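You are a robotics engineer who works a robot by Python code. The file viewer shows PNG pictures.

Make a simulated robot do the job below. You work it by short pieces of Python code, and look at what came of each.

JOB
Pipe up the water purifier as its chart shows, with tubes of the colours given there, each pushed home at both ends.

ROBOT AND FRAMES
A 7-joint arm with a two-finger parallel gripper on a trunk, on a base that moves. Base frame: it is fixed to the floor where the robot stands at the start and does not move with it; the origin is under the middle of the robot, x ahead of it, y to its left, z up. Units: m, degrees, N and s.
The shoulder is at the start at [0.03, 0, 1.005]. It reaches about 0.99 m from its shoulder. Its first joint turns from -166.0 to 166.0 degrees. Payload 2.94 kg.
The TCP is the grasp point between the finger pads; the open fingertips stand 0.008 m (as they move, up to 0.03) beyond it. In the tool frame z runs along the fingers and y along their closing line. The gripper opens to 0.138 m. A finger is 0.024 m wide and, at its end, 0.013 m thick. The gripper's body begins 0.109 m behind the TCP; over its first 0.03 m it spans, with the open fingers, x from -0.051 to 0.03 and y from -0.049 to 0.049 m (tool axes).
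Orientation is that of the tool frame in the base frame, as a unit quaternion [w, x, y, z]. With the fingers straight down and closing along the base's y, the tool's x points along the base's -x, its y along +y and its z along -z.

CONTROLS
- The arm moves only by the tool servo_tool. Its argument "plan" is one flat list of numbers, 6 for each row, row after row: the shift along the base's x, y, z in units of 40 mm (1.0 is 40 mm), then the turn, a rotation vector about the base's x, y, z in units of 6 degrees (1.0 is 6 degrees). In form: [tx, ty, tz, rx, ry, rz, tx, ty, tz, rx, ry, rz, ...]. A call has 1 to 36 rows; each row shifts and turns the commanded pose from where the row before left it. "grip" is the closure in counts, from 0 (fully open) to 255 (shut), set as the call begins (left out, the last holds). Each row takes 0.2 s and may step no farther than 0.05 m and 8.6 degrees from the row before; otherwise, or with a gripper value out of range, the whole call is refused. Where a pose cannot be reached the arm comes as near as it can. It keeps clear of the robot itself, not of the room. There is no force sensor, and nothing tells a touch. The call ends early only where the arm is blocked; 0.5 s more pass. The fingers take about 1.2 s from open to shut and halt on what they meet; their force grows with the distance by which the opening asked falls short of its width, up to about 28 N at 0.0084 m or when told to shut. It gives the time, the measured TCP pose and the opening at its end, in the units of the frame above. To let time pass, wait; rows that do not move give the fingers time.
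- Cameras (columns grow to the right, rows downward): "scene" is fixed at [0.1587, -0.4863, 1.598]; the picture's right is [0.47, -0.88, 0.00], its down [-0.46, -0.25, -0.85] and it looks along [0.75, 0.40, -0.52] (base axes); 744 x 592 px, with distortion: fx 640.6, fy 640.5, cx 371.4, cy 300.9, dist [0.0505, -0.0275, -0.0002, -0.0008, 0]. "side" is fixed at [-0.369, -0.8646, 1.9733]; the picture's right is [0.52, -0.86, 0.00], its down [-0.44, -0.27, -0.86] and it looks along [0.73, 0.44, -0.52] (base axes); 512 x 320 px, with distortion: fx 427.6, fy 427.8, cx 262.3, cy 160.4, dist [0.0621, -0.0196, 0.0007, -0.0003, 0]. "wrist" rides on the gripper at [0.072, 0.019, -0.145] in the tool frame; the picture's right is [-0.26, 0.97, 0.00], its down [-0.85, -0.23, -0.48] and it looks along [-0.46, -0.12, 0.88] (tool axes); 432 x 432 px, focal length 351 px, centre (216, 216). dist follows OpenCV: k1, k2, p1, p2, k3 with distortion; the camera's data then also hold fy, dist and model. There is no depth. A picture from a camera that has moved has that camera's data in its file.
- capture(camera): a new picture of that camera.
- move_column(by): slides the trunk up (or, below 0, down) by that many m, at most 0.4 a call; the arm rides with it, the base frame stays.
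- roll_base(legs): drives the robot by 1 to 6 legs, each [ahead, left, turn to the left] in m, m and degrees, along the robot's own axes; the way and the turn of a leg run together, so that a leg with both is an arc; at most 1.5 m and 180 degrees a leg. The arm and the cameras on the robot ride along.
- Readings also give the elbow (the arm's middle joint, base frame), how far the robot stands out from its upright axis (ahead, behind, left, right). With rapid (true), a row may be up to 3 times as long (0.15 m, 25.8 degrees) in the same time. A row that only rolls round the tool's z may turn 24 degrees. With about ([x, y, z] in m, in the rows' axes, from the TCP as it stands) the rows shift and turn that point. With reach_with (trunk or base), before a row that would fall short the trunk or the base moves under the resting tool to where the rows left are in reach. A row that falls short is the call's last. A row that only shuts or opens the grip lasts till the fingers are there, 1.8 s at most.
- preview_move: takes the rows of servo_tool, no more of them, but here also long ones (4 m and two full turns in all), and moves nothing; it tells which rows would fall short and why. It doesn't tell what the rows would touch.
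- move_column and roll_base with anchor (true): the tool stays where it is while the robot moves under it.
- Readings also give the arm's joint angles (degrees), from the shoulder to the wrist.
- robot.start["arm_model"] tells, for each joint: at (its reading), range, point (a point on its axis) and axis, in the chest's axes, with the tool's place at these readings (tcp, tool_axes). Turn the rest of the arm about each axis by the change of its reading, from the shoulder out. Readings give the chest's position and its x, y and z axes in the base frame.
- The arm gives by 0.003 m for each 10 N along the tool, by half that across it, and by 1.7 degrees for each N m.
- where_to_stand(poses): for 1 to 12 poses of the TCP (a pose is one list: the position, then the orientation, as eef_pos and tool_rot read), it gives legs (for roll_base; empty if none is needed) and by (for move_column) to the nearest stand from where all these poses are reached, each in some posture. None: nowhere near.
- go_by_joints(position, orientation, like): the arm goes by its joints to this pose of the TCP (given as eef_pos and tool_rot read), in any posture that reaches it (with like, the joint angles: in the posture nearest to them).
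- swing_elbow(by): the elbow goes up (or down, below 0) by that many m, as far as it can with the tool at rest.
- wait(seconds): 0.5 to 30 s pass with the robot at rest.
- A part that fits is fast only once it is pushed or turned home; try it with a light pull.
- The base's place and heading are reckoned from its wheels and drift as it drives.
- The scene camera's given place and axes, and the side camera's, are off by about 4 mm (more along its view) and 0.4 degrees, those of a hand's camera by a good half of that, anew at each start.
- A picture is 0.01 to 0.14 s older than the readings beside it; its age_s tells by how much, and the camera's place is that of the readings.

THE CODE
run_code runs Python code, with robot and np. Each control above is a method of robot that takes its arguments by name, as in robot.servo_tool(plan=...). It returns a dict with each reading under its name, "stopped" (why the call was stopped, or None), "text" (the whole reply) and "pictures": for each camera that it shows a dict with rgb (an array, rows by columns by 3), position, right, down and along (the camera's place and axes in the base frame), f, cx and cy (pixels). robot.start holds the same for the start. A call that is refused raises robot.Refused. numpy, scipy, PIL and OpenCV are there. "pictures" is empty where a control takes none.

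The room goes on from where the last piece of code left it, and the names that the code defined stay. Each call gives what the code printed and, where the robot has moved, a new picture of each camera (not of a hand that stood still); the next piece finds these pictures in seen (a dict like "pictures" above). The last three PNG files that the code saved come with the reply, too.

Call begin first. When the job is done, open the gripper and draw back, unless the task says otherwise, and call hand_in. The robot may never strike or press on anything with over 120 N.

Request:
begin()

```text
The code runs in /workdir/runs/start0.
time: 0.0
eef_pos: [0.4299, -0.047, 1.2217]
tool_rot: [0.0, 0.0, 1.0, 0.0]
gripper_width: 0.1382
joint angles: [-6.8, 7.3, -16.1, 65.9, 2.1, 107.1, -8.6]
elbow: [0.1101, 0.0008, 1.3571]
trunk travel left (down, up): [-0.225, 0.229]
robot x, y, heading: [0.0014, -0.0035, -0.1]
stands out: [0.481, 0.283, 0.283, 0.283]
chest position: [-0.0004, -0.0003, 1.0051]
chest axes: [[1.0, 0.0, 0.0], [0.0, 1.0, 0.0], [0.0, 0.0, 1.0]]
at 0 s; pictures: scene, wrist, side
```

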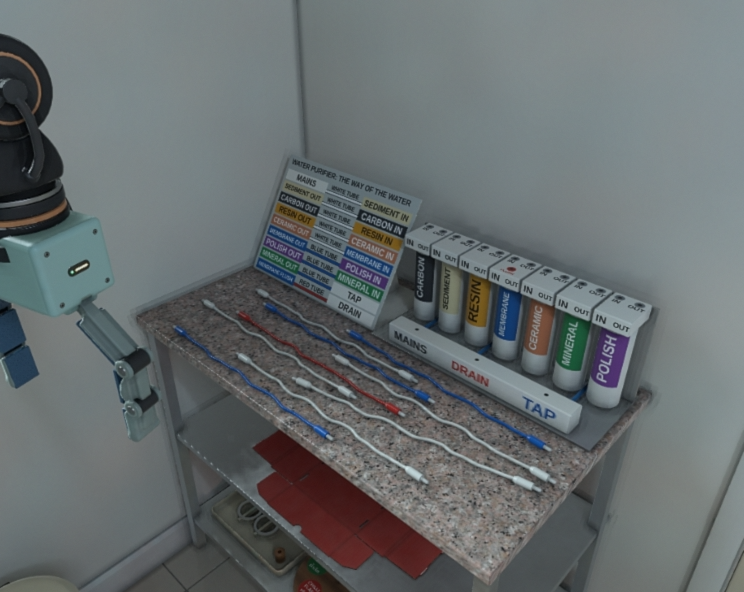

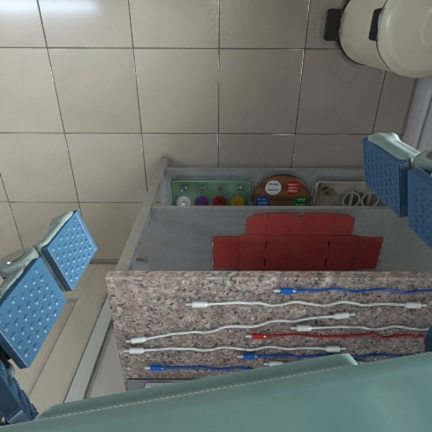

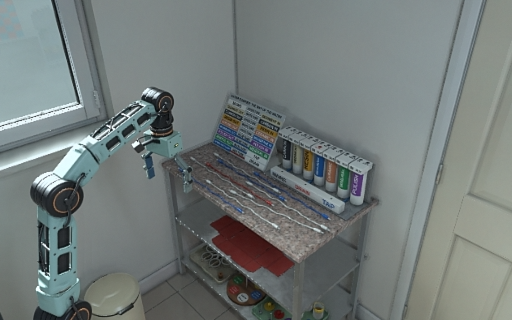

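```python
from PIL import Image
import cv2, json
print(robot.start.keys())
for k,v in robot.start.items():
    if k!='pictures': print(k, v)
for c,p in robot.start['pictures'].items():
    print(c,{k:(v if k!='rgb' else v.shape) for k,v in p.items()})
def crop(img,x0,y0,x1,y1,s,name):
    im=Image.fromarray(img[y0:y1,x0:x1]).resize((int((x1-x0)*s),int((y1-y0)*s)),Image.BICUBIC); im.save(name)
sc=robot.start['pictures']['scene']['rgb']
crop(sc,240,140,440,340,5,'a.png')
crop(sc,380,200,680,460,4,'b.png')
crop(sc,150,270,590,520,3,'c.png')
```

```text
dict_keys(['stopped', 'text', 'time', 'eef_pos', 'tool_rot', 'gripper_width', 'joint angles', 'elbow', 'trunk travel left (down, up)', 'robot x, y, heading', 'stands out', 'chest position', 'chest axes', 'pictures', 'arm_model'])
stopped None
text time: 0.0
eef_pos: [0.4299, -0.047, 1.2217]
tool_rot: [0.0, 0.0, 1.0, 0.0]
gripper_width: 0.1382
joint angles: [-6.8, 7.3, -16.1, 65.9, 2.1, 107.1, -8.6]
elbow: [0.1101, 0.0008, 1.3571]
trunk travel left (down, up): [-0.225, 0.229]
robot x, y, heading: [0.0014, -0.0035, -0.1]
stands out: [0.481, 0.283, 0.283, 0.283]
chest position: [-0.0004, -0.0003, 1.0051]
chest axes: [[1.0, 0.0, 0.0], [0.0, 1.0, 0.0], [0.0, 0.0, 1.0]]
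time 0.0
eef_pos [0.4299, -0.047, 1.2217]
tool_rot [0.0, 0.0, 1.0, 0.0]
gripper_width 0.1382
joint angles [-6.8, 7.3, -16.1, 65.9, 2.1, 107.1, -8.6]
elbow [0.1101, 0.0008, 1.3571]
trunk travel left (down, up) [-0.225, 0.229]
robot x, y, heading [0.0014, -0.0035, -0.1]
stands out [0.481, 0.283, 0.283, 0.283]
chest position [-0.0004, -0.0003, 1.0051]
chest axes [[1.0, 0.0, 0.0], [0.0, 1.0, 0.0], [0.0, 0.0, 1.0]]
arm_model {'at': [-6.83, 7.27, -16.13, 65.92, 2.11, 107.09, -8.56], 'range': [[-164.0, 164.0], [-84.0, 118.0], [-147.0, 147.0], [2.0, 147.0], [-164.0, 164.0], [-115.0, 115.0], [-172.0, 172.0]], 'point': [[0.03, 0.0, -0.14], [0.03, 0.0, 0.0], [0.0436, 0.0016, 0.1071], [0.1087, -0.0001, 0.3529], [0.2049, -0.0133, 0.4185], [0.4298, -0.0472, 0.4884], [0.4298, -0.0472, 0.4184]], 'axis': [[0.0, 0.0, -1.0], [-0.1189, 0.9929, 0.0], [0.1257, 0.015, 0.992], [0.1595, 0.9866, -0.0352], [0.9452, -0.1423, 0.2938], [0.1489, 0.9889, 0.0], [-0.0001, 0.0001, -1.0]], 'slides': [False, False, False, False, False, False, False], 'tcp': [0.4298, -0.0472, 0.2164], 'tool_axes': [[-1.0, 0.0001, 0.0001], [0.0001, 1.0, 0.0001], [-0.0001, 0.0001, -1.0]]}
scene {'position': array([ 0.1587, -0.4863,  1.598 ]), 'right': array([ 0.468 , -0.8837,  0.    ]), 'down': array([-0.4637, -0.2456, -0.8512]), 'along': array([ 0.7522,  0.3984, -0.5248]), 'f': 640.6, 'cx': 371.4, 'cy': 300.9, 'fy': 640.5, 'dist': array([ 0.0505, -0.0275, -0.0002, -0.0008,  0.    ]), 'model': 'radial', 'age_s': 0.056, 'rgb': (592, 744, 3)}
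wrist {'position': array([ 0.3578, -0.0281,  1.3661]), 'right': array([0.2614, 0.9653, 0.0025]), 'down': array([ 0.8479, -0.2309,  0.4772]), 'along': array([ 0.4612, -0.1226, -0.8787]), 'f': 350.6, 'cx': 216.0, 'cy': 216.0, 'age_s': 0.046, 'rgb': (432, 432, 3)}
side {'position': array([-0.369 , -0.8646,  1.9733]), 'right': array([ 0.5167, -0.8561,  0.    ]), 'down': array([-0.4436, -0.2677, -0.8553]), 'along': array([ 0.7323,  0.442 , -0.5181]), 'f': 427.6, 'cx': 262.3, 'cy': 160.4, 'fy': 427.8, 'dist': array([ 0.0621, -0.0196,  0.0007, -0.0003,  0.    ]), 'model': 'radial', 'age_s': 0.094, 'rgb': (320, 512, 3)}
at 0 s; pictures: a.png, b.png, c.png
```

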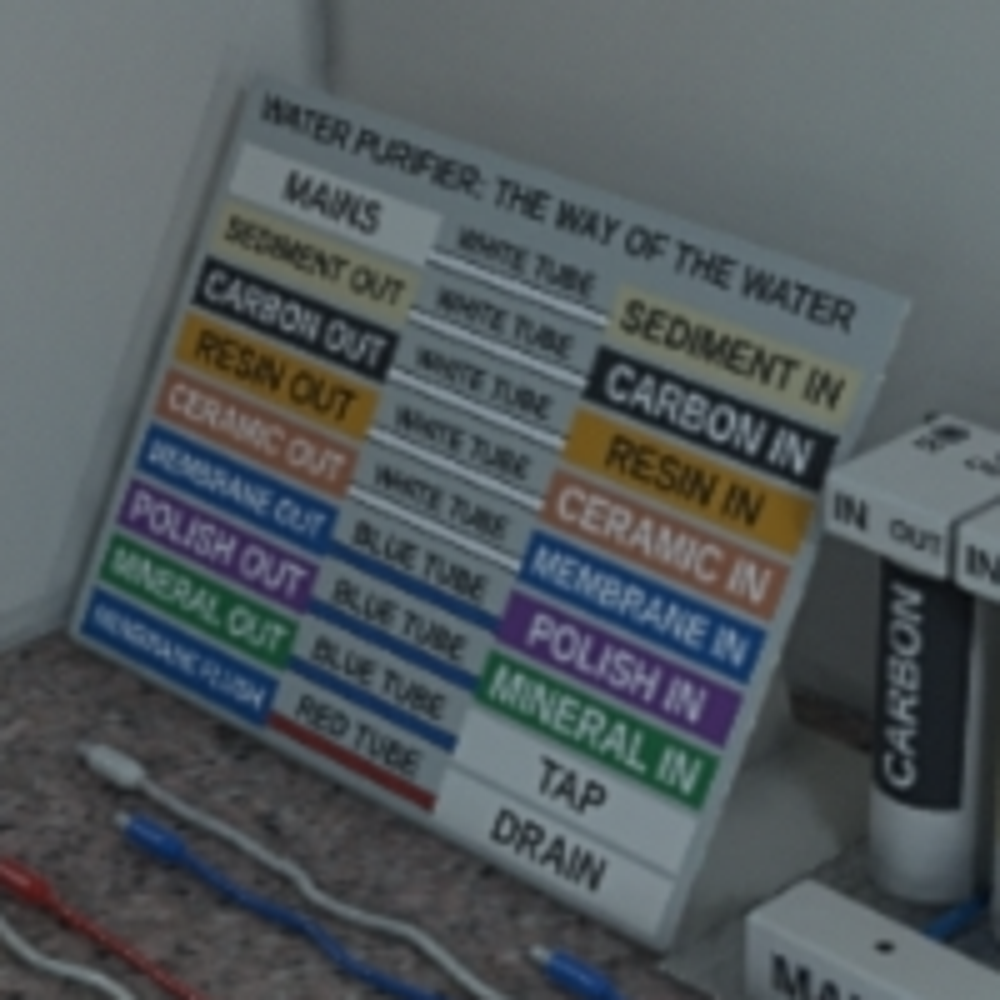

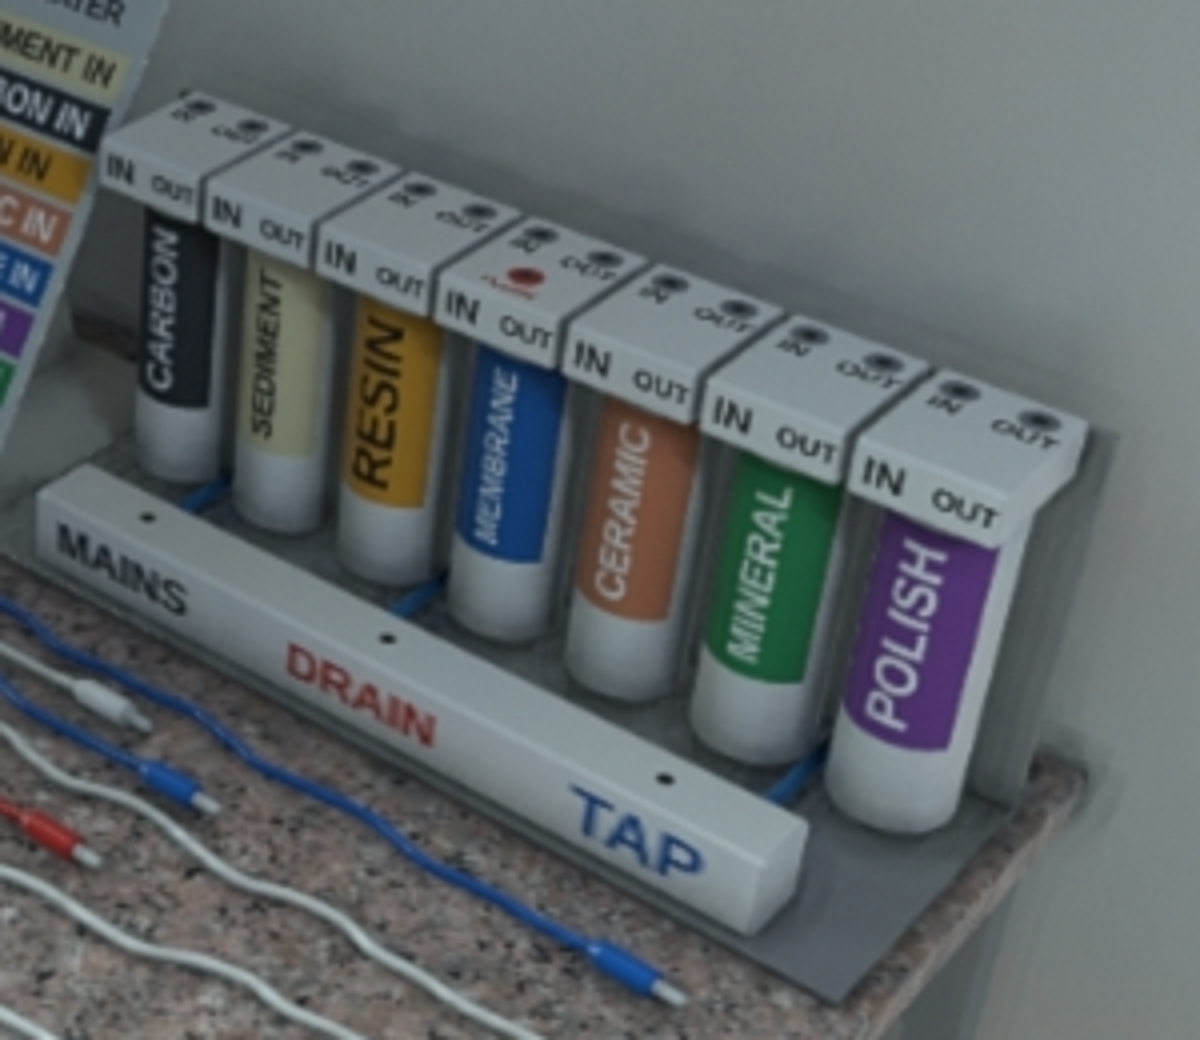

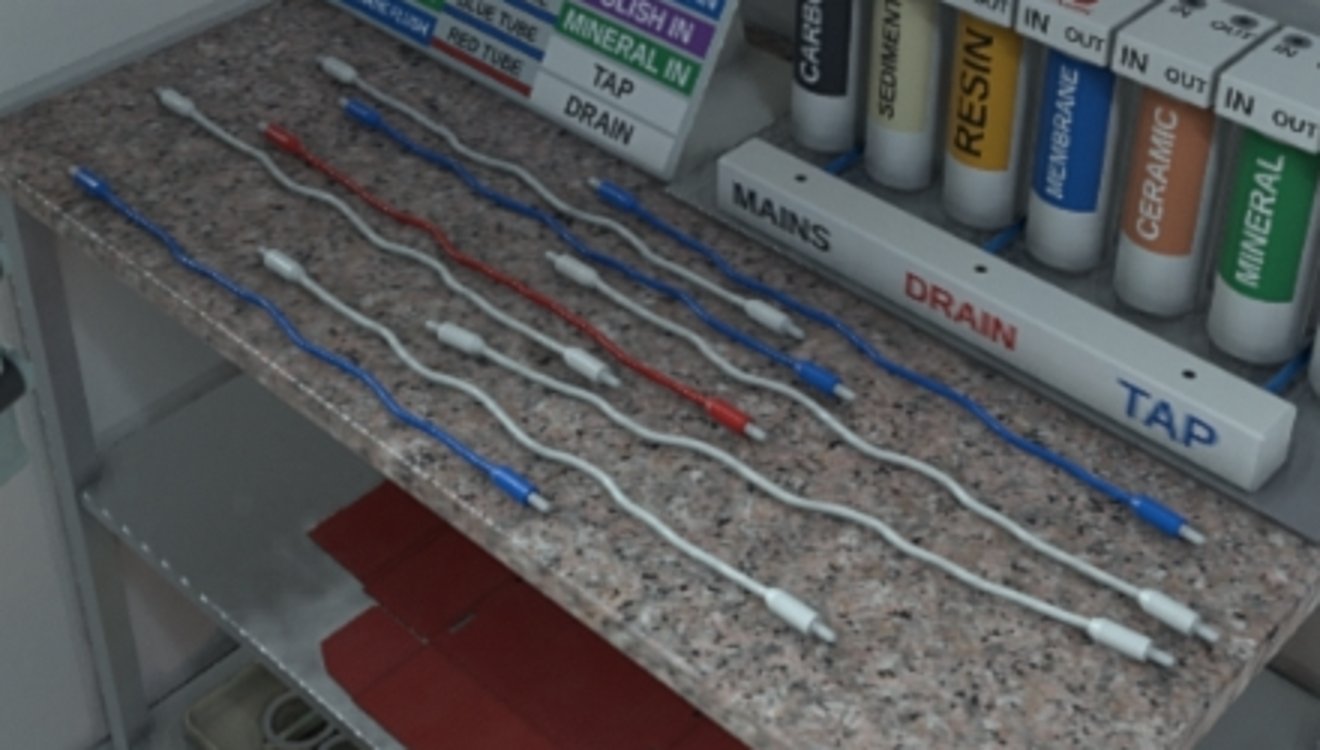

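```python
import time
from scipy.spatial.transform import Rotation as Rot
from PIL import ImageDraw
np.set_printoptions(precision=4, suppress=True, linewidth=150)
def q2R(q): return Rot.from_quat([q[1],q[2],q[3],q[0]]).as_matrix()
def R2q(R):
    q=Rot.from_matrix(R).as_quat(); return [float(q[3]),float(q[0]),float(q[1]),float(q[2])]
def camR(p):
    M=np.array([p['right'],p['down'],p['along']],float)
    u,s,vt=np.linalg.svd(M); return u@vt
def camK(p): return np.array([[p['f'],0,p['cx']],[0,p.get('fy',p['f']),p['cy']],[0,0,1.]])
def camD(p): return np.array(p.get('dist',np.zeros(5)),float)
def ray(p,uv):
    n=cv2.undistortPoints(np.array([[uv]],float),camK(p),camD(p))[0,0]
    d=camR(p).T@np.array([n[0],n[1],1.]); return np.array(p['position'],float),d/np.linalg.norm(d)
def proj(p,X):
    X=np.atleast_2d(np.array(X,float)); Xc=(X-np.array(p['position']))@camR(p).T
    uv,_=cv2.projectPoints(Xc,np.zeros(3),np.zeros(3),camK(p),camD(p)); return uv[:,0].squeeze()
def tri(obs):
    A=np.zeros((3,3));b=np.zeros(3)
    for p,uv in obs:
        o,d=ray(p,uv);M=np.eye(3)-np.outer(d,d);A+=M;b+=M@o
    X=np.linalg.solve(A,b); return X,[np.round(proj(p,X)-np.array(uv),1) for p,uv in obs]
def onz(p,uv,z):
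    o,d=ray(p,uv); return o+d*(z-o[2])/d[2]
P0=robot.start['pictures']
S,W,D=P0['scene'],P0['wrist'],P0['side']
print(tri([(S,(333,439)),(W,(275,291))]))
print(tri([(S,(428,482)),(W,(186,305))]))
print(tri([(S,(541,490)),(W,(126,341))]))
print(tri([(S,(488,580)),(W,(105,272))]))
print(tri([(S,(404,415)),(W,(247,337))]))
crop(W['rgb'],90,250,432,400,4,'a.png')
crop(D['rgb'],150,80,400,280,5,'b.png')
```

```text
(array([ 0.8648, -0.0351,  0.7953]), [array([-0.3,  0.9]), array([0.2, 0.8])])
(array([ 0.8468, -0.2249,  0.8019]), [array([-0.3,  0.9]), array([0.1, 0.7])])
(array([ 0.9164, -0.39  ,  0.8007]), [array([-0.4,  1.5]), array([0.2, 1.1])])
(array([ 0.7333, -0.3655,  0.786 ]), [array([-1.1,  2.6]), array([0.2, 1.8])])
(array([ 0.976 , -0.121 ,  0.7996]), [array([-0.1,  0.6]), array([0.1, 0.5])])
at 0 s; pictures: a.png, b.png
```

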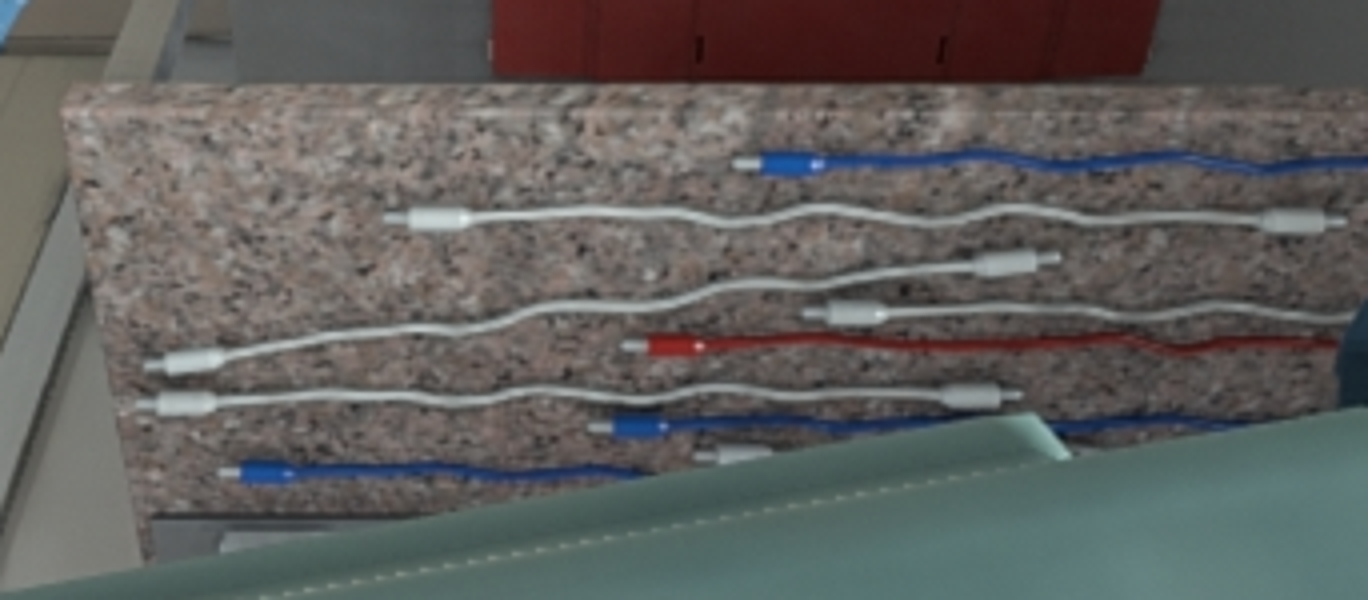

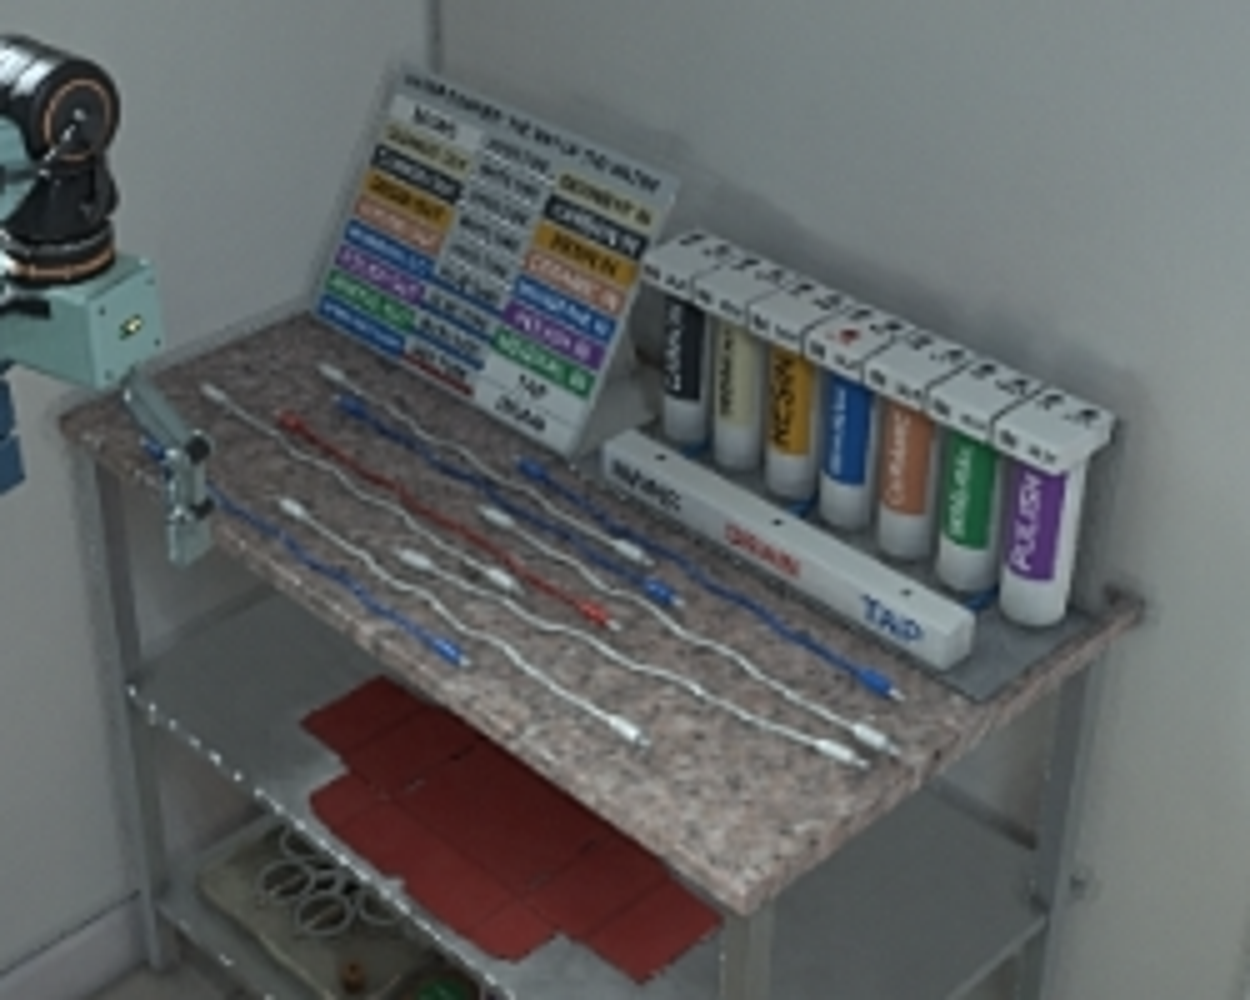

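```python
for n,uv in dict(fr=(488,580),fl=(136,316),br=(651,391),chartL=(254,266),chartR=(374,330),plateFR=(589,450),barFR=(567,433),barFL=(390,339),polish=(603,400)).items():
    print(n,onz(S,uv,0.79))
for n,uv in dict(a=(105,272),b=(420,272),c=(127,380)).items(): print(n,onz(W,uv,0.79))
# heads via scene+side
def sd(u,v): return (150+u/5-0.4,80+v/5-0.4)
def sb(u,v): return (380+u/4-0.375,200+v/4-0.375)
print('flush',tri([(S,sb(523,276)),(D,sd(849,336))]))
print('tap',tri([(S,sb(665,778)),(D,sd(907,592))]))
print('mains',tri([(S,sb(148,517)),(D,sd(661,457))]))
print('polout',tri([(S,sb(1040,420)),(D,sd(1090,415))]))
print('corner',tri([(S,(488,580)),(D,sd(748,905))]))
```

```text
fr [ 0.735 -0.366  0.79 ]
fl [1.0051 0.5744 0.79  ]
br [ 1.2763 -0.5095  0.79  ]
chartL [1.327  0.4818 0.79  ]
chartR [1.2099 0.0639 0.79  ]
plateFR [ 1.0578 -0.4377  0.79  ]
barFR [ 1.0821 -0.3943  0.79  ]
barFL [1.1954 0.0166 0.79  ]
polish [ 1.2051 -0.4332  0.79  ]
a [ 0.7263 -0.3616  0.79  ]
b [0.8963 0.2611 0.79  ]
c [ 1.0527 -0.4457  0.79  ]
flush (array([ 1.1532, -0.237 ,  1.054 ]), [array([-0.1, -1.4]), array([0. , 0.6])])
tap (array([ 1.0438, -0.3524,  0.8927]), [array([ 0.2, -0.5]), array([-0.1,  0.2])])
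mains (array([ 1.0637, -0.1019,  0.9346]), [array([ 0.2, -0.6]), array([-0.1,  0.2])])
polout (array([ 1.1546, -0.4548,  1.0418]), [array([ 0.1, -1.3]), array([-0.1,  0.5])])
corner (array([ 0.7192, -0.3697,  0.8128]), [array([ 0.3, -0.2]), array([-0.1,  0.1])])
at 0 s; pictures: none, as the robot has not moved
```

```python
th=np.radians(-15.25)
T=np.array([[np.cos(th),-np.sin(th),0],[np.sin(th),np.cos(th),0],[0,0,1]]) # table->base
def tb(p): return T@np.array(p,float)
def bt(p): return T.T@np.array(p,float)
for uv,z in [((325,25),0.02),((340,40),0.0),((372,25),0.3),((420,75),0.3),((163,160),0.0)]:
    print(uv,onz(W,uv,z),bt(onz(W,uv,z)))
print(bt(onz(D,(110,290),0.35)),bt(onz(S,(35,585),0.35)))
def Rtool(z,x):
    z=np.array(z,float);z/=np.linalg.norm(z);x=np.array(x,float);x-=z*(x@z);x/=np.linalg.norm(x)
    return np.array([x,np.cross(z,x),z]).T
Rins=T@Rtool([1,0,-1],[-1,0,-1]); RpR=T@Rtool([0,-1,-1],[0,-1,1]); RpL=T@Rtool([0,1,-1],[0,1,1])
poses=[list(tb([1.29,-0.11,1.04]))+R2q(Rins),list(tb([1.29,0.36,1.04]))+R2q(Rins),list(tb([1.17,0.28,0.88]))+R2q(Rins),
 list(tb([0.84,0.22,0.82]))+R2q(RpR),list(tb([1.11,-0.08,0.82]))+R2q(RpR),list(tb([0.98,-0.12,0.82]))+R2q(RpR),list(tb([1.08,0.2,0.82]))+R2q(RpR)]
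poses=[[float(a) for a in p] for p in poses]
print(robot.where_to_stand(poses=poses))
```

```text
(325, 25) [0.4531 0.3306 0.02  ] [0.3502 0.4381 0.02  ]
(340, 40) [0.5143 0.381  0.    ] [0.396  0.5029 0.    ]
(372, 25) [0.4661 0.3773 0.3   ] [0.3505 0.4867 0.3   ]
(420, 75) [0.6293 0.5022 0.3   ] [0.4751 0.6501 0.3   ]
(163, 160) [ 0.7671 -0.3593  0.    ] [ 0.8346 -0.1449  0.    ]
[0.3517 0.6413 0.35  ] [0.4224 0.6897 0.35  ]
{'stopped': None, 'text': 'legs: [[0.525, 0.0, 0.0]]\nby: 0.1', 'legs': [[0.525, 0.0, 0.0]], 'by': 0.1, 'pictures': {}}
at 0 s; pictures: scene, wrist, side
```

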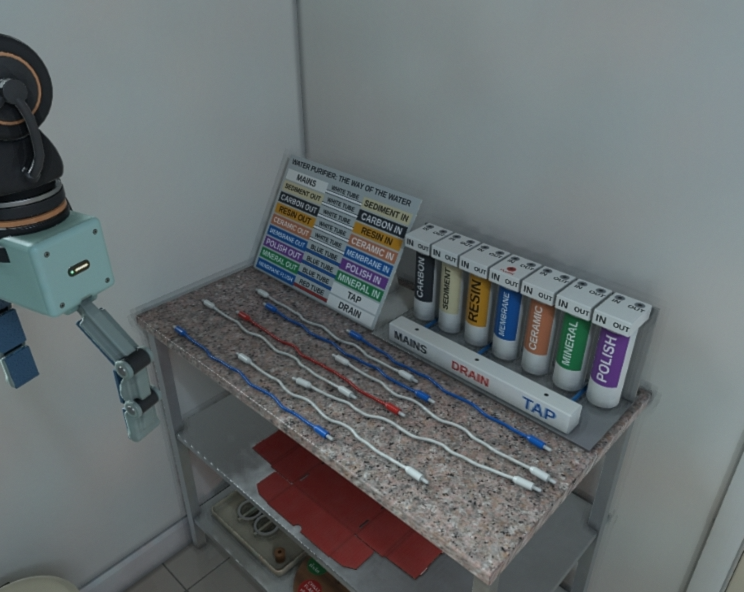

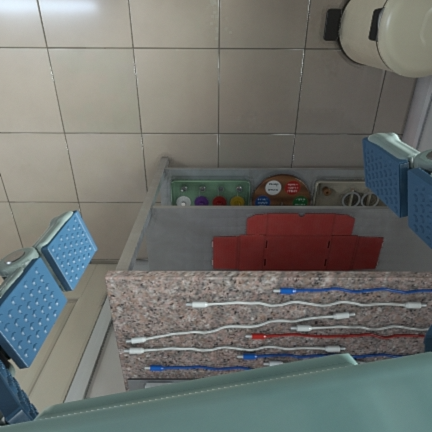

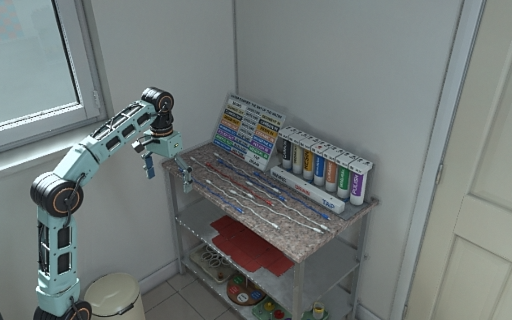

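```python
def short(r): print(r['text'])
r=robot.roll_base(legs=[[0,0,-15.15],[0.47,0.10,0]]); short(r)
r=robot.move_column(by=0.1); short(r)
```

```text
time: 4.0
eef_pos: [0.8847, -0.1791, 1.2207]
tool_rot: [0.001, 0.129, 0.992, 0.0]
gripper_width: 0.1382
joint angles: [-6.8, 7.3, -16.1, 65.9, 2.1, 107.1, -8.6]
elbow: [0.5885, -0.0504, 1.3585]
trunk travel left (down, up): [-0.225, 0.229]
robot x, y, heading: [0.4805, -0.023, -15.0]
stands out: [0.481, 0.283, 0.283, 0.283]
chest position: [0.4802, -0.0248, 1.0041]
chest axes: [[0.9669, -0.2551, -0.0001], [0.2551, 0.9669, 0.0], [0.0001, 0.0, 1.0]]
time: 5.7
eef_pos: [0.8844, -0.18, 1.3206]
tool_rot: [0.001, 0.129, 0.992, 0.0]
gripper_width: 0.1382
joint angles: [-7.1, 7.3, -16.4, 66.0, 2.1, 107.1, -8.6]
elbow: [0.589, -0.0514, 1.4609]
trunk travel left (down, up): [-0.325, 0.129]
robot x, y, heading: [0.481, -0.023, -15.0]
stands out: [0.481, 0.283, 0.283, 0.283]
chest position: [0.4816, -0.025, 1.1038]
chest axes: [[0.9669, -0.2551, 0.0], [0.2551, 0.9669, 0.0], [0.0, 0.0, 1.0]]
at 6 s; pictures: scene, wrist, side
```

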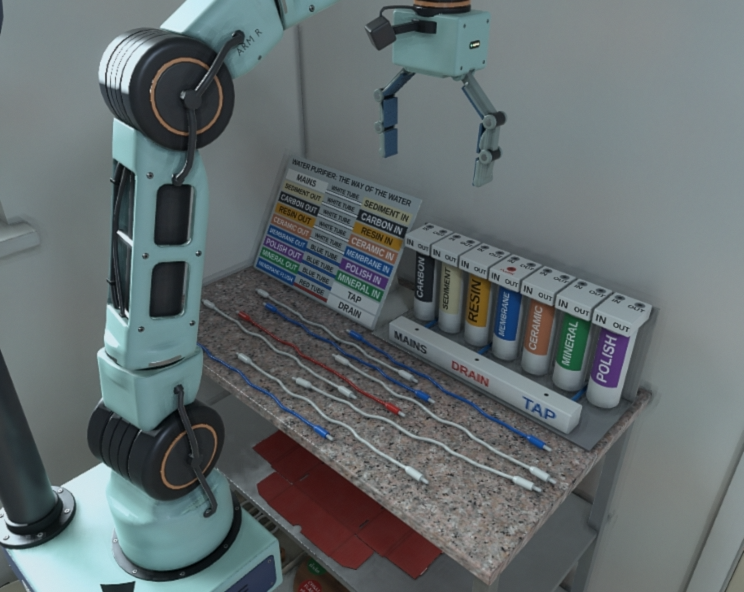

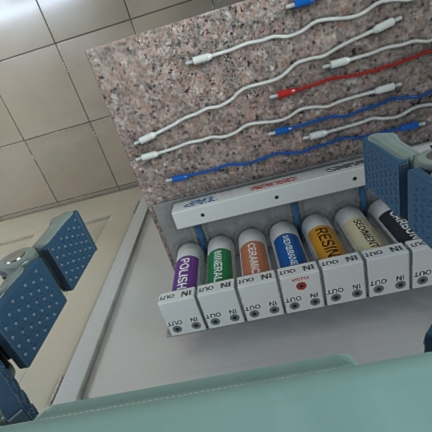

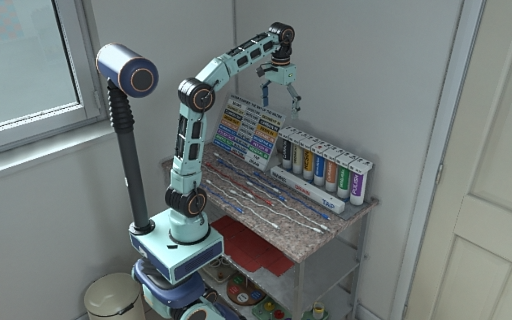

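```python
import pickle
ST={'r':r}
def cur():
    r=ST['r']; return np.array(r['eef_pos']),q2R(r['tool_rot'])
def curT():
    p,R=cur(); return T.T@p,T.T@R
def rows_between(p0,R0,p1,R1,v=0.04,w=7.0,nmin=1):
    dp=p1-p0; rv=Rot.from_matrix(R1@R0.T).as_rotvec(degrees=True)
    n=max(nmin,int(np.ceil(np.linalg.norm(dp)/v-1e-9)),int(np.ceil(np.linalg.norm(rv)/w-1e-9)))
    return [list(dp/n/0.04)+list(rv/n/6)]*n
def mkrows(wps,v=0.04,w=7.0):
    p,R=cur(); rows=[]
    for wp in wps:
        p1=tb(wp[0]) if wp[0] is not None else p; R1=T@wp[1] if wp[1] is not None else R
        rows+=rows_between(p,R,p1,R1,wp[2] if len(wp)>2 else v,w); p,R=p1,R1
    return rows
def flat(rows): return [float(a) for r_ in rows for a in r_]
def status():
    p,R=curT(); r=ST['r']
    print('t',r['time'],'pT',p,'z',R[:,2].round(3),'x',R[:,0].round(3),'w',r['gripper_width'],'J',r['joint angles'],'stop',r['stopped'])
def path(wps,grip=None,v=0.04,w=7.0,quiet=False,**kw):
    rows=mkrows(wps,v,w)
    for i in range(0,len(rows),36):
        a=dict(plan=flat(rows[i:i+36]),**kw)
        if grip is not None: a['grip']=int(grip)
        r=robot.servo_tool(**a); ST['r']=r
        if r['stopped']: print('STOPPED',r['text']); break
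    if not quiet: status()
    return r
def mv(p=None,R=None,**kw): return path([(p,R)],**kw)
def prev(wps):
    print(robot.preview_move(plan=flat(mkrows(wps,0.15,25)))['text'])
LOG=[]
def cap(c='wrist'):
    r=robot.capture(camera=c); p=dict(r['pictures'][c])
    if 'eef_pos' in r: ST['r']=r
    p['tp'],p['tR']=cur(); p['w']=ST['r']['gripper_width']; p['cam']=c; p['id']=len(LOG); LOG.append(p); return p
def Rpitch(a,yaw=0):  # tool tilted forward by a deg from straight down (table frame)
    return Rot.from_euler('z',yaw,degrees=True).as_matrix()@Rot.from_euler('y',-a,degrees=True).as_matrix()@np.diag([-1.,1,-1])
status()
r=robot.capture(camera='wrist'); print(r['text'])
v0=cap()
tgt=([1.15,0.10,1.22],Rpitch(0))
prev([tgt]); r=mv(*tgt); print(r['text']); print(r['pictures'].keys())
v1=cap()
```

```text
t 5.7 pT [0.9006 0.059  1.3206] z [ 0.002  0.    -1.   ] x [-1.    -0.008 -0.002] w 0.1382 J [-7.1, 7.3, -16.4, 66.0, 2.1, 107.1, -8.6] stop None
taken
would fall short: row 2 (row 2: joint 6 at its end (1 is at the shoulder); short by 0.079 m and 0.0 degrees; the last pose is in reach with the trunk moved by 0.1 m; with reach_with the robot looks for a place from which the rows are in reach)
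t 7.8 pT [1.0766 0.0878 1.2502] z [ 0.002  0.    -1.   ] x [-1.    -0.008 -0.002] w 0.1382 J [1.5, 44.3, -2.2, 20.2, 1.7, 115.5, -2.4] stop None
time: 7.8
eef_pos: [1.0618, -0.1985, 1.2502]
tool_rot: [0.001, 0.129, 0.992, 0.0]
gripper_width: 0.1382
joint angles: [1.5, 44.3, -2.2, 20.2, 1.7, 115.5, -2.4]
elbow: [0.7746, -0.1103, 1.3377]
out of reach, approached as far as the arm can: row 6 (row 6: joint 6 at its end (1 is at the shoulder); short by 0.04 m and 0.0 degrees)
joints allow a turn about the tool's z of: [180.0, -170.0]
trunk travel left (down, up): [-0.325, 0.129]
robot x, y, heading: [0.481, -0.023, -15.0]
stands out: [0.657, 0.283, 0.283, 0.283]
chest position: [0.4811, -0.0242, 1.1044]
chest axes: [[0.9669, -0.2551, 0.0001], [0.2551, 0.9669, 0.0], [-0.0001, 0.0, 1.0]]
dict_keys([])
at 8 s; pictures: scene, wrist, side
```

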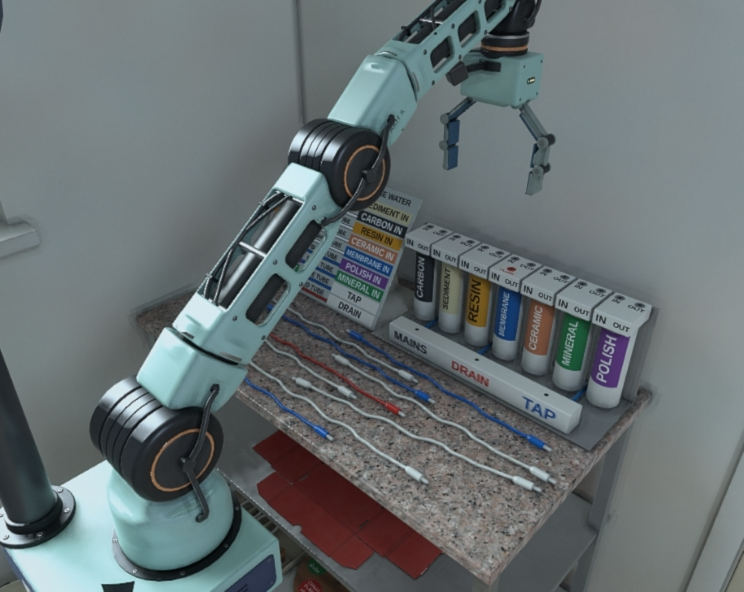

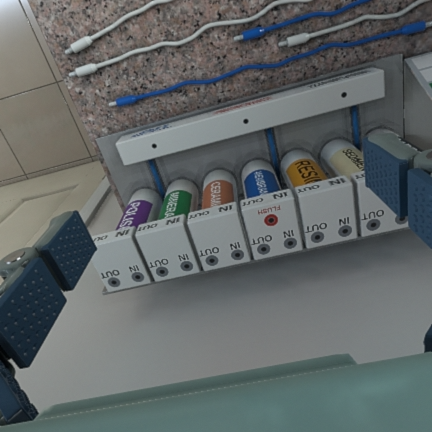

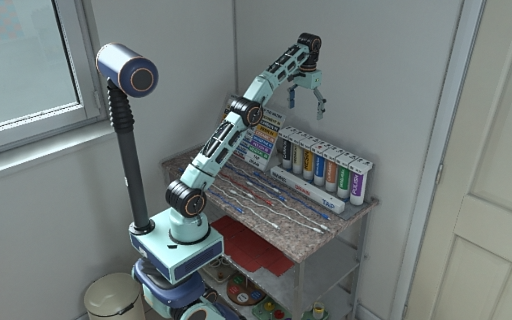

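```python
r=robot.move_column(by=0.08,anchor=True); ST['r']=r; status()
views=[]
for p,R in [([1.17,0.22,1.17],Rpitch(10)),([1.17,0.0,1.17],Rpitch(10)),([1.2,0.0,1.12],Rpitch(35)),([1.2,0.25,1.12],Rpitch(35))]:
    prev([(p,R)]); r=mv(p,R); views.append(cap())
def sheet(ps,name,s=2,cols=2):
    ims=[Image.fromarray(p['rgb'] if isinstance(p,dict) else p) for p in ps]
    w,h=ims[0].size; w=int(w*s);h=int(h*s); rows=(len(ims)+cols-1)//cols
    o=Image.new('RGB',(w*cols,h*rows))
    for i,im in enumerate(ims): o.paste(im.resize((w,h),Image.BICUBIC),((i%cols)*w,(i//cols)*h))
    o.save(name)
sheet(views[:2],'a.png');sheet(views[2:],'b.png')
```

```text
t 9.6 pT [1.0772 0.0889 1.2473] z [ 0.002  0.    -1.   ] x [-1.    -0.008 -0.002] w 0.1382 J [2.1, 34.2, 0.1, 51.8, 0.0, 94.1, -2.0] stop None
every row is in reach
t 11.0 pT [1.1706 0.2197 1.1723] z [ 0.171 -0.004 -0.985] x [-0.985  0.005 -0.171] w 0.1382 J [-10.1, 46.0, 0.3, 44.4, -2.2, 79.9, 11.2] stop None
every row is in reach
t 12.7 pT [ 1.1684 -0.0012  1.1682] z [ 0.174  0.005 -0.985] x [-0.985  0.002 -0.174] w 0.1382 J [10.5, 45.2, 0.7, 46.5, 1.5, 78.5, -9.7] stop None
every row is in reach
t 13.9 pT [ 1.2025 -0.0009  1.121 ] z [ 0.574 -0.005 -0.819] x [-0.819 -0.005 -0.574] w 0.1382 J [14.2, 33.0, 4.7, 83.1, 6.5, 29.5, -15.3] stop None
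every row is in reach
t 15.7 pT [1.1991 0.2504 1.1185] z [ 0.575 -0.003 -0.818] x [-0.818  0.004 -0.575] w 0.1382 J [-22.1, 34.6, -10.8, 81.3, -5.7, 30.6, 19.7] stop None
at 16 s; pictures: scene, wrist, side, a.png, b.png
```

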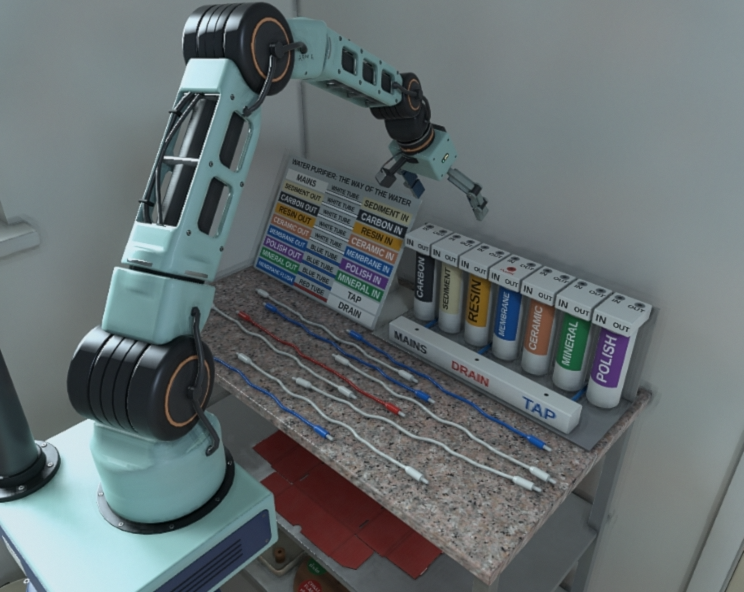

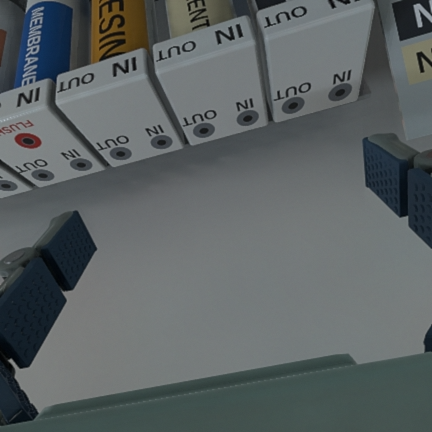

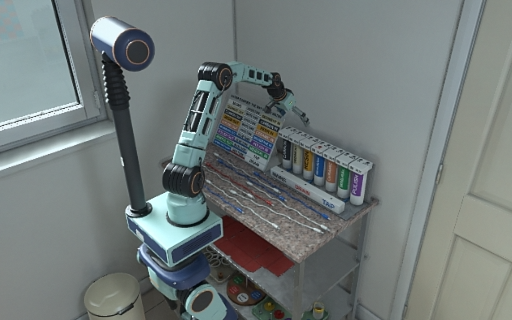

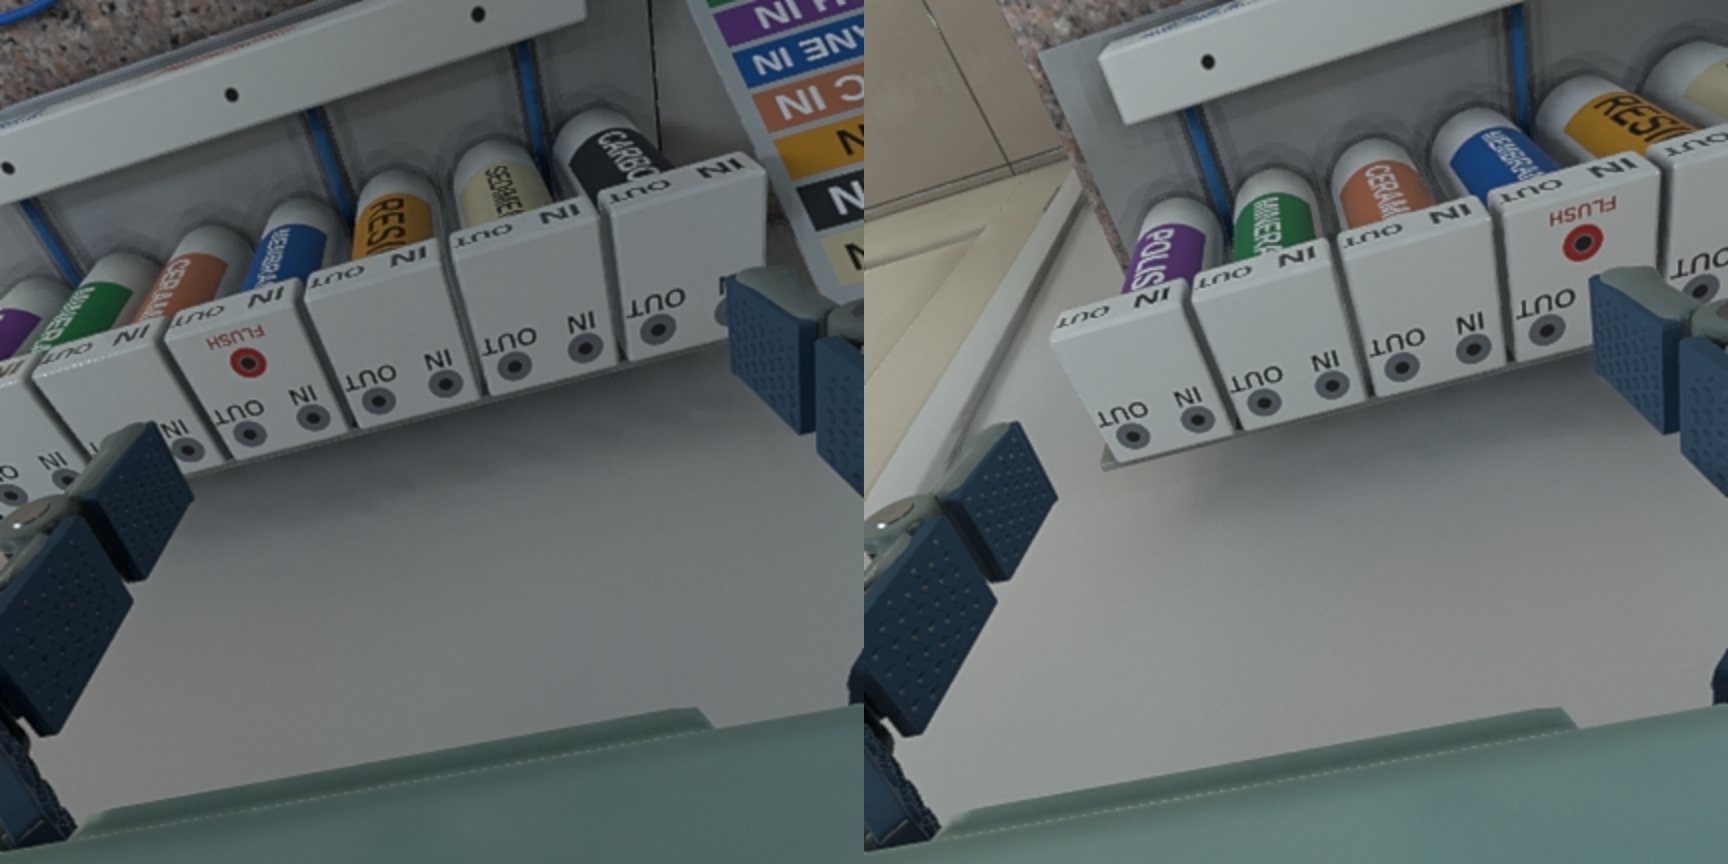

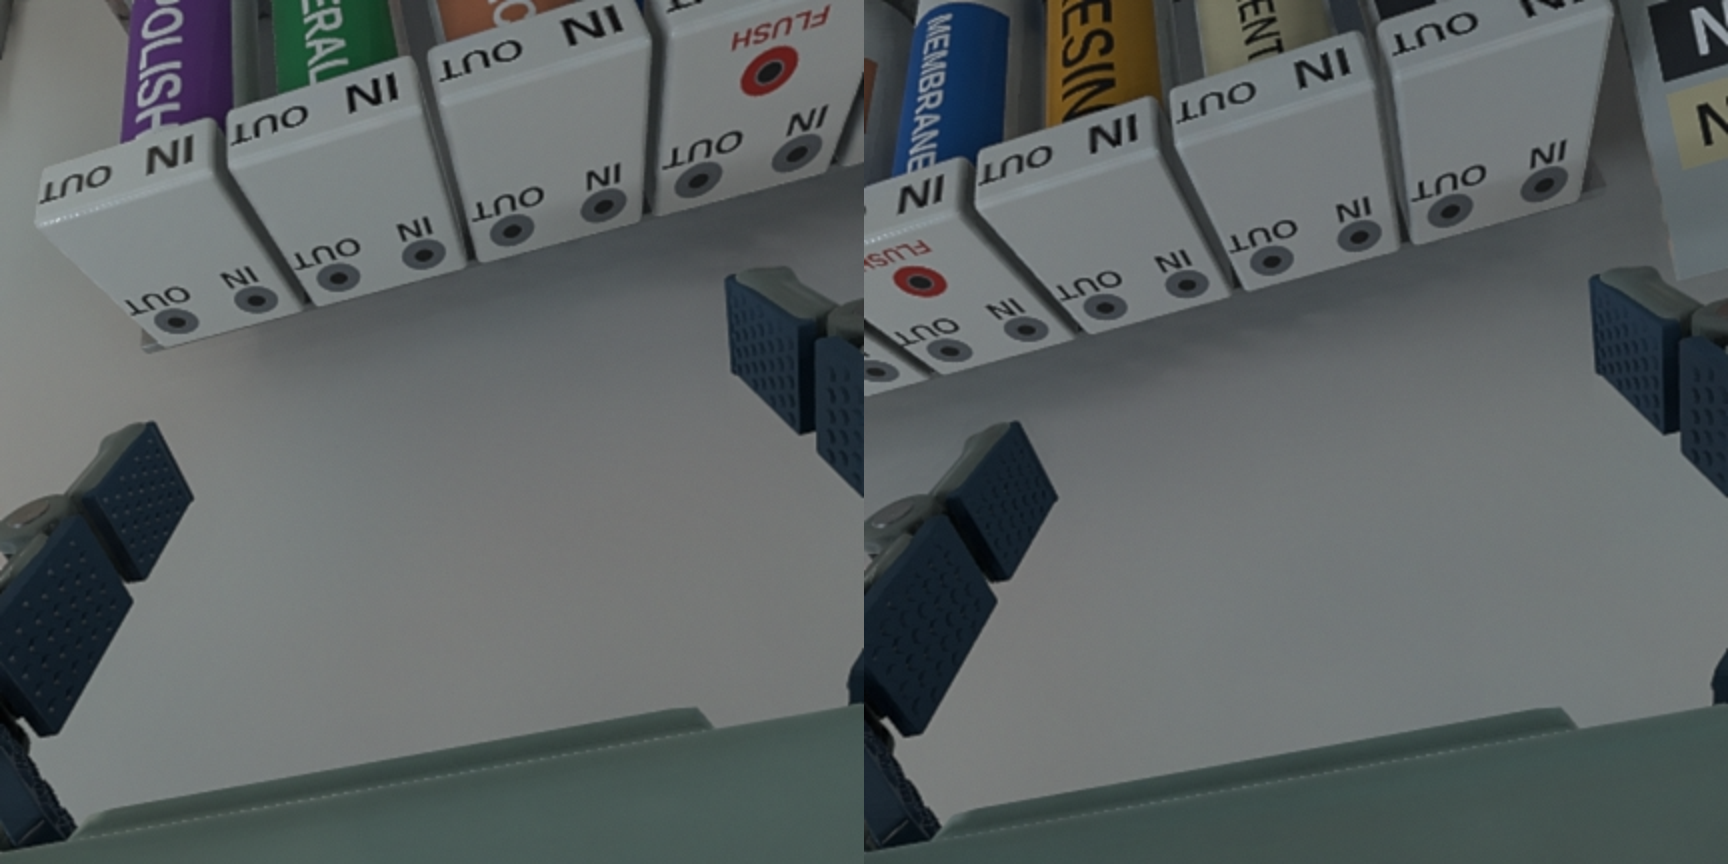

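```python
from scipy import ndimage as ndi
names=['C_in','C_out','S_in','S_out','R_in','R_out','M_in','M_out','Ce_in','Ce_out','Mi_in','Mi_out','P_in','P_out','FL','MAINS','DRAIN','TAP']
def blob(p,uv,rad=5,frac=0.5):
    g=p['rgb'].astype(float); g=g.max(2)
    u,v=uv
    for it in range(3):
        x0,y0=int(round(u))-rad,int(round(v))-rad
        if x0<0 or y0<0 or x0+2*rad>=g.shape[1] or y0+2*rad>=g.shape[0]: return None
        w=g[y0:y0+2*rad+1,x0:x0+2*rad+1]
        yy,xx=np.mgrid[y0:y0+2*rad+1,x0:x0+2*rad+1]
        m=np.hypot(xx-u,yy-v)<=rad
        lo=w[m].min(); hi=np.percentile(w[m],75)
        ww=np.clip(lo+(hi-lo)*0.75-w,0,(hi-lo)*0.5)*m
        u,v=(ww*xx).sum()/ww.sum(),(ww*yy).sum()/ww.sum()
    return np.array([u,v])
man={0:dict(C_out=(658,329),S_in=(585,348),S_out=(514,366),R_in=(445,383),R_out=(378,401),M_in=(313,418),M_out=(249,434),Ce_in=(188,450),FL=(248,362),MAINS=(478,14),DRAIN=(232,95)),
1:dict(P_out=(1133-864,436),P_in=(1197-864,419),Mi_out=(1264-864,402),Mi_in=(1332-864,385),Ce_out=(1402-864,367),Ce_in=(1473-864,349),M_out=(1547-864,330),FL=(1582-864,243),TAP=(1208-864,62)),
2:dict(P_out=(176,321),P_in=(256,299),Mi_out=(339,277),Mi_in=(424,254),Ce_out=(512,231),Ce_in=(603,205),M_out=(698,180),M_in=(797,153),FL=(769,71)),
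3:dict(C_in=(1544-864,185),C_out=(1450-864,211),S_in=(1359-864,236),S_out=(1271-864,261),R_in=(1187-864,284),R_out=(1105-864,307),M_in=(1026-864,329),M_out=(949-864,350),FL=(920-864,281))}
obs={n:[] for n in names}
for i,d in man.items():
    for n,uv in d.items():
        b=blob(views[i],(uv[0]/2-.25,uv[1]/2-.25),6 if i>1 else 5)
        if b is not None: obs[n].append((views[i],b))
for n,uv in dict(MAINS=(344,95),DRAIN=(245,121),TAP=(154,145)).items(): obs[n].append((v1,blob(v1,uv,4)))
for n,uv in dict(MAINS=(355,178),DRAIN=(277,197),TAP=(202,214)).items(): obs[n].append((v0,blob(v0,uv,3)))
for n in names:
    if len(obs[n])>1:
        X,e=tri(obs[n]); print(n,bt(X),e)
for p in views+[v0,v1]:
    print(p['tR'].T@(p['position']-p['tp']), Rot.from_matrix(camR(p)@p['tR']).as_rotvec(degrees=True),p['age_s'])
```

```text
C_out [1.2686 0.3125 1.011 ] [array([-0.1,  0. ]), array([ 0.1, -0. ])]
S_in [1.2686 0.2771 1.0113] [array([-0.1, -0. ]), array([0.2, 0. ])]
S_out [1.269  0.2418 1.011 ] [array([-0.1, -0. ]), array([0.2, 0. ])]
R_in [1.2693 0.2064 1.0108] [array([-0.2, -0. ]), array([0.2, 0. ])]
R_out [1.2695 0.1711 1.0107] [array([-0.2, -0.1]), array([0.3, 0.1])]
M_in [1.2679 0.1371 1.0136] [array([ 0.1, -0.2]), array([-0.3, -1.2]), array([0.4, 1.3])]
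M_out [1.2674 0.1022 1.0136] [array([-0.1, -0.7]), array([0.3, 1.4]), array([-0.1, -1.9]), array([-0. ,  0.9])]
Ce_in [1.2673 0.0673 1.0144] [array([-0.5, -0.4]), array([0.5, 1.4]), array([ 0. , -1.3])]
Ce_out [1.2612 0.032  1.0211] [array([ 0., -0.]), array([-0.,  0.])]
Mi_in [ 1.2616 -0.0017  1.021 ] [array([ 0.2, -0. ]), array([-0.2,  0. ])]
Mi_out [ 1.2624 -0.0356  1.0204] [array([ 0.3, -0. ]), array([-0.4,  0. ])]
P_in [ 1.2632 -0.0697  1.0198] [array([0.5, 0. ]), array([-0.6,  0. ])]
P_out [ 1.264  -0.104   1.0192] [array([0.6, 0.1]), array([-0.8, -0. ])]
FL [1.2275 0.1195 1.0137] [array([-0.1, -0.7]), array([0.4, 1.6]), array([-0. , -2.4]), array([0., 1.])]
MAINS [1.141  0.2689 0.8451] [array([ 0. , -0.7]), array([0.8, 0.3]), array([-0.7,  0.1])]
DRAIN [1.1419 0.118  0.8458] [array([-0.2, -0.7]), array([0.8, 0.3]), array([-0.6,  0.1])]
TAP [ 1.1407 -0.0312  0.8511] [array([-0.4, -0.2]), array([ 0.7, -0.2]), array([-0.3,  0.3])]
[ 0.073   0.0188 -0.1448] [  20.0444   25.8775 -102.6867] 0.033
[ 0.0723  0.0189 -0.1438] [  19.8016   25.9853 -102.6994] 0.032
[ 0.0722  0.0214 -0.1454] [  19.8193   26.2031 -102.8025] 0.032
[ 0.0722  0.0199 -0.1461] [  20.0359   26.1153 -102.8175] 0.03
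[ 0.0713  0.0207 -0.146 ] [  19.7965   25.8419 -102.7485] 0.02
[ 0.0716  0.019  -0.1443] [  19.7665   26.0033 -102.7187] 0.038
at 16 s; pictures: none, as the robot has not moved
```

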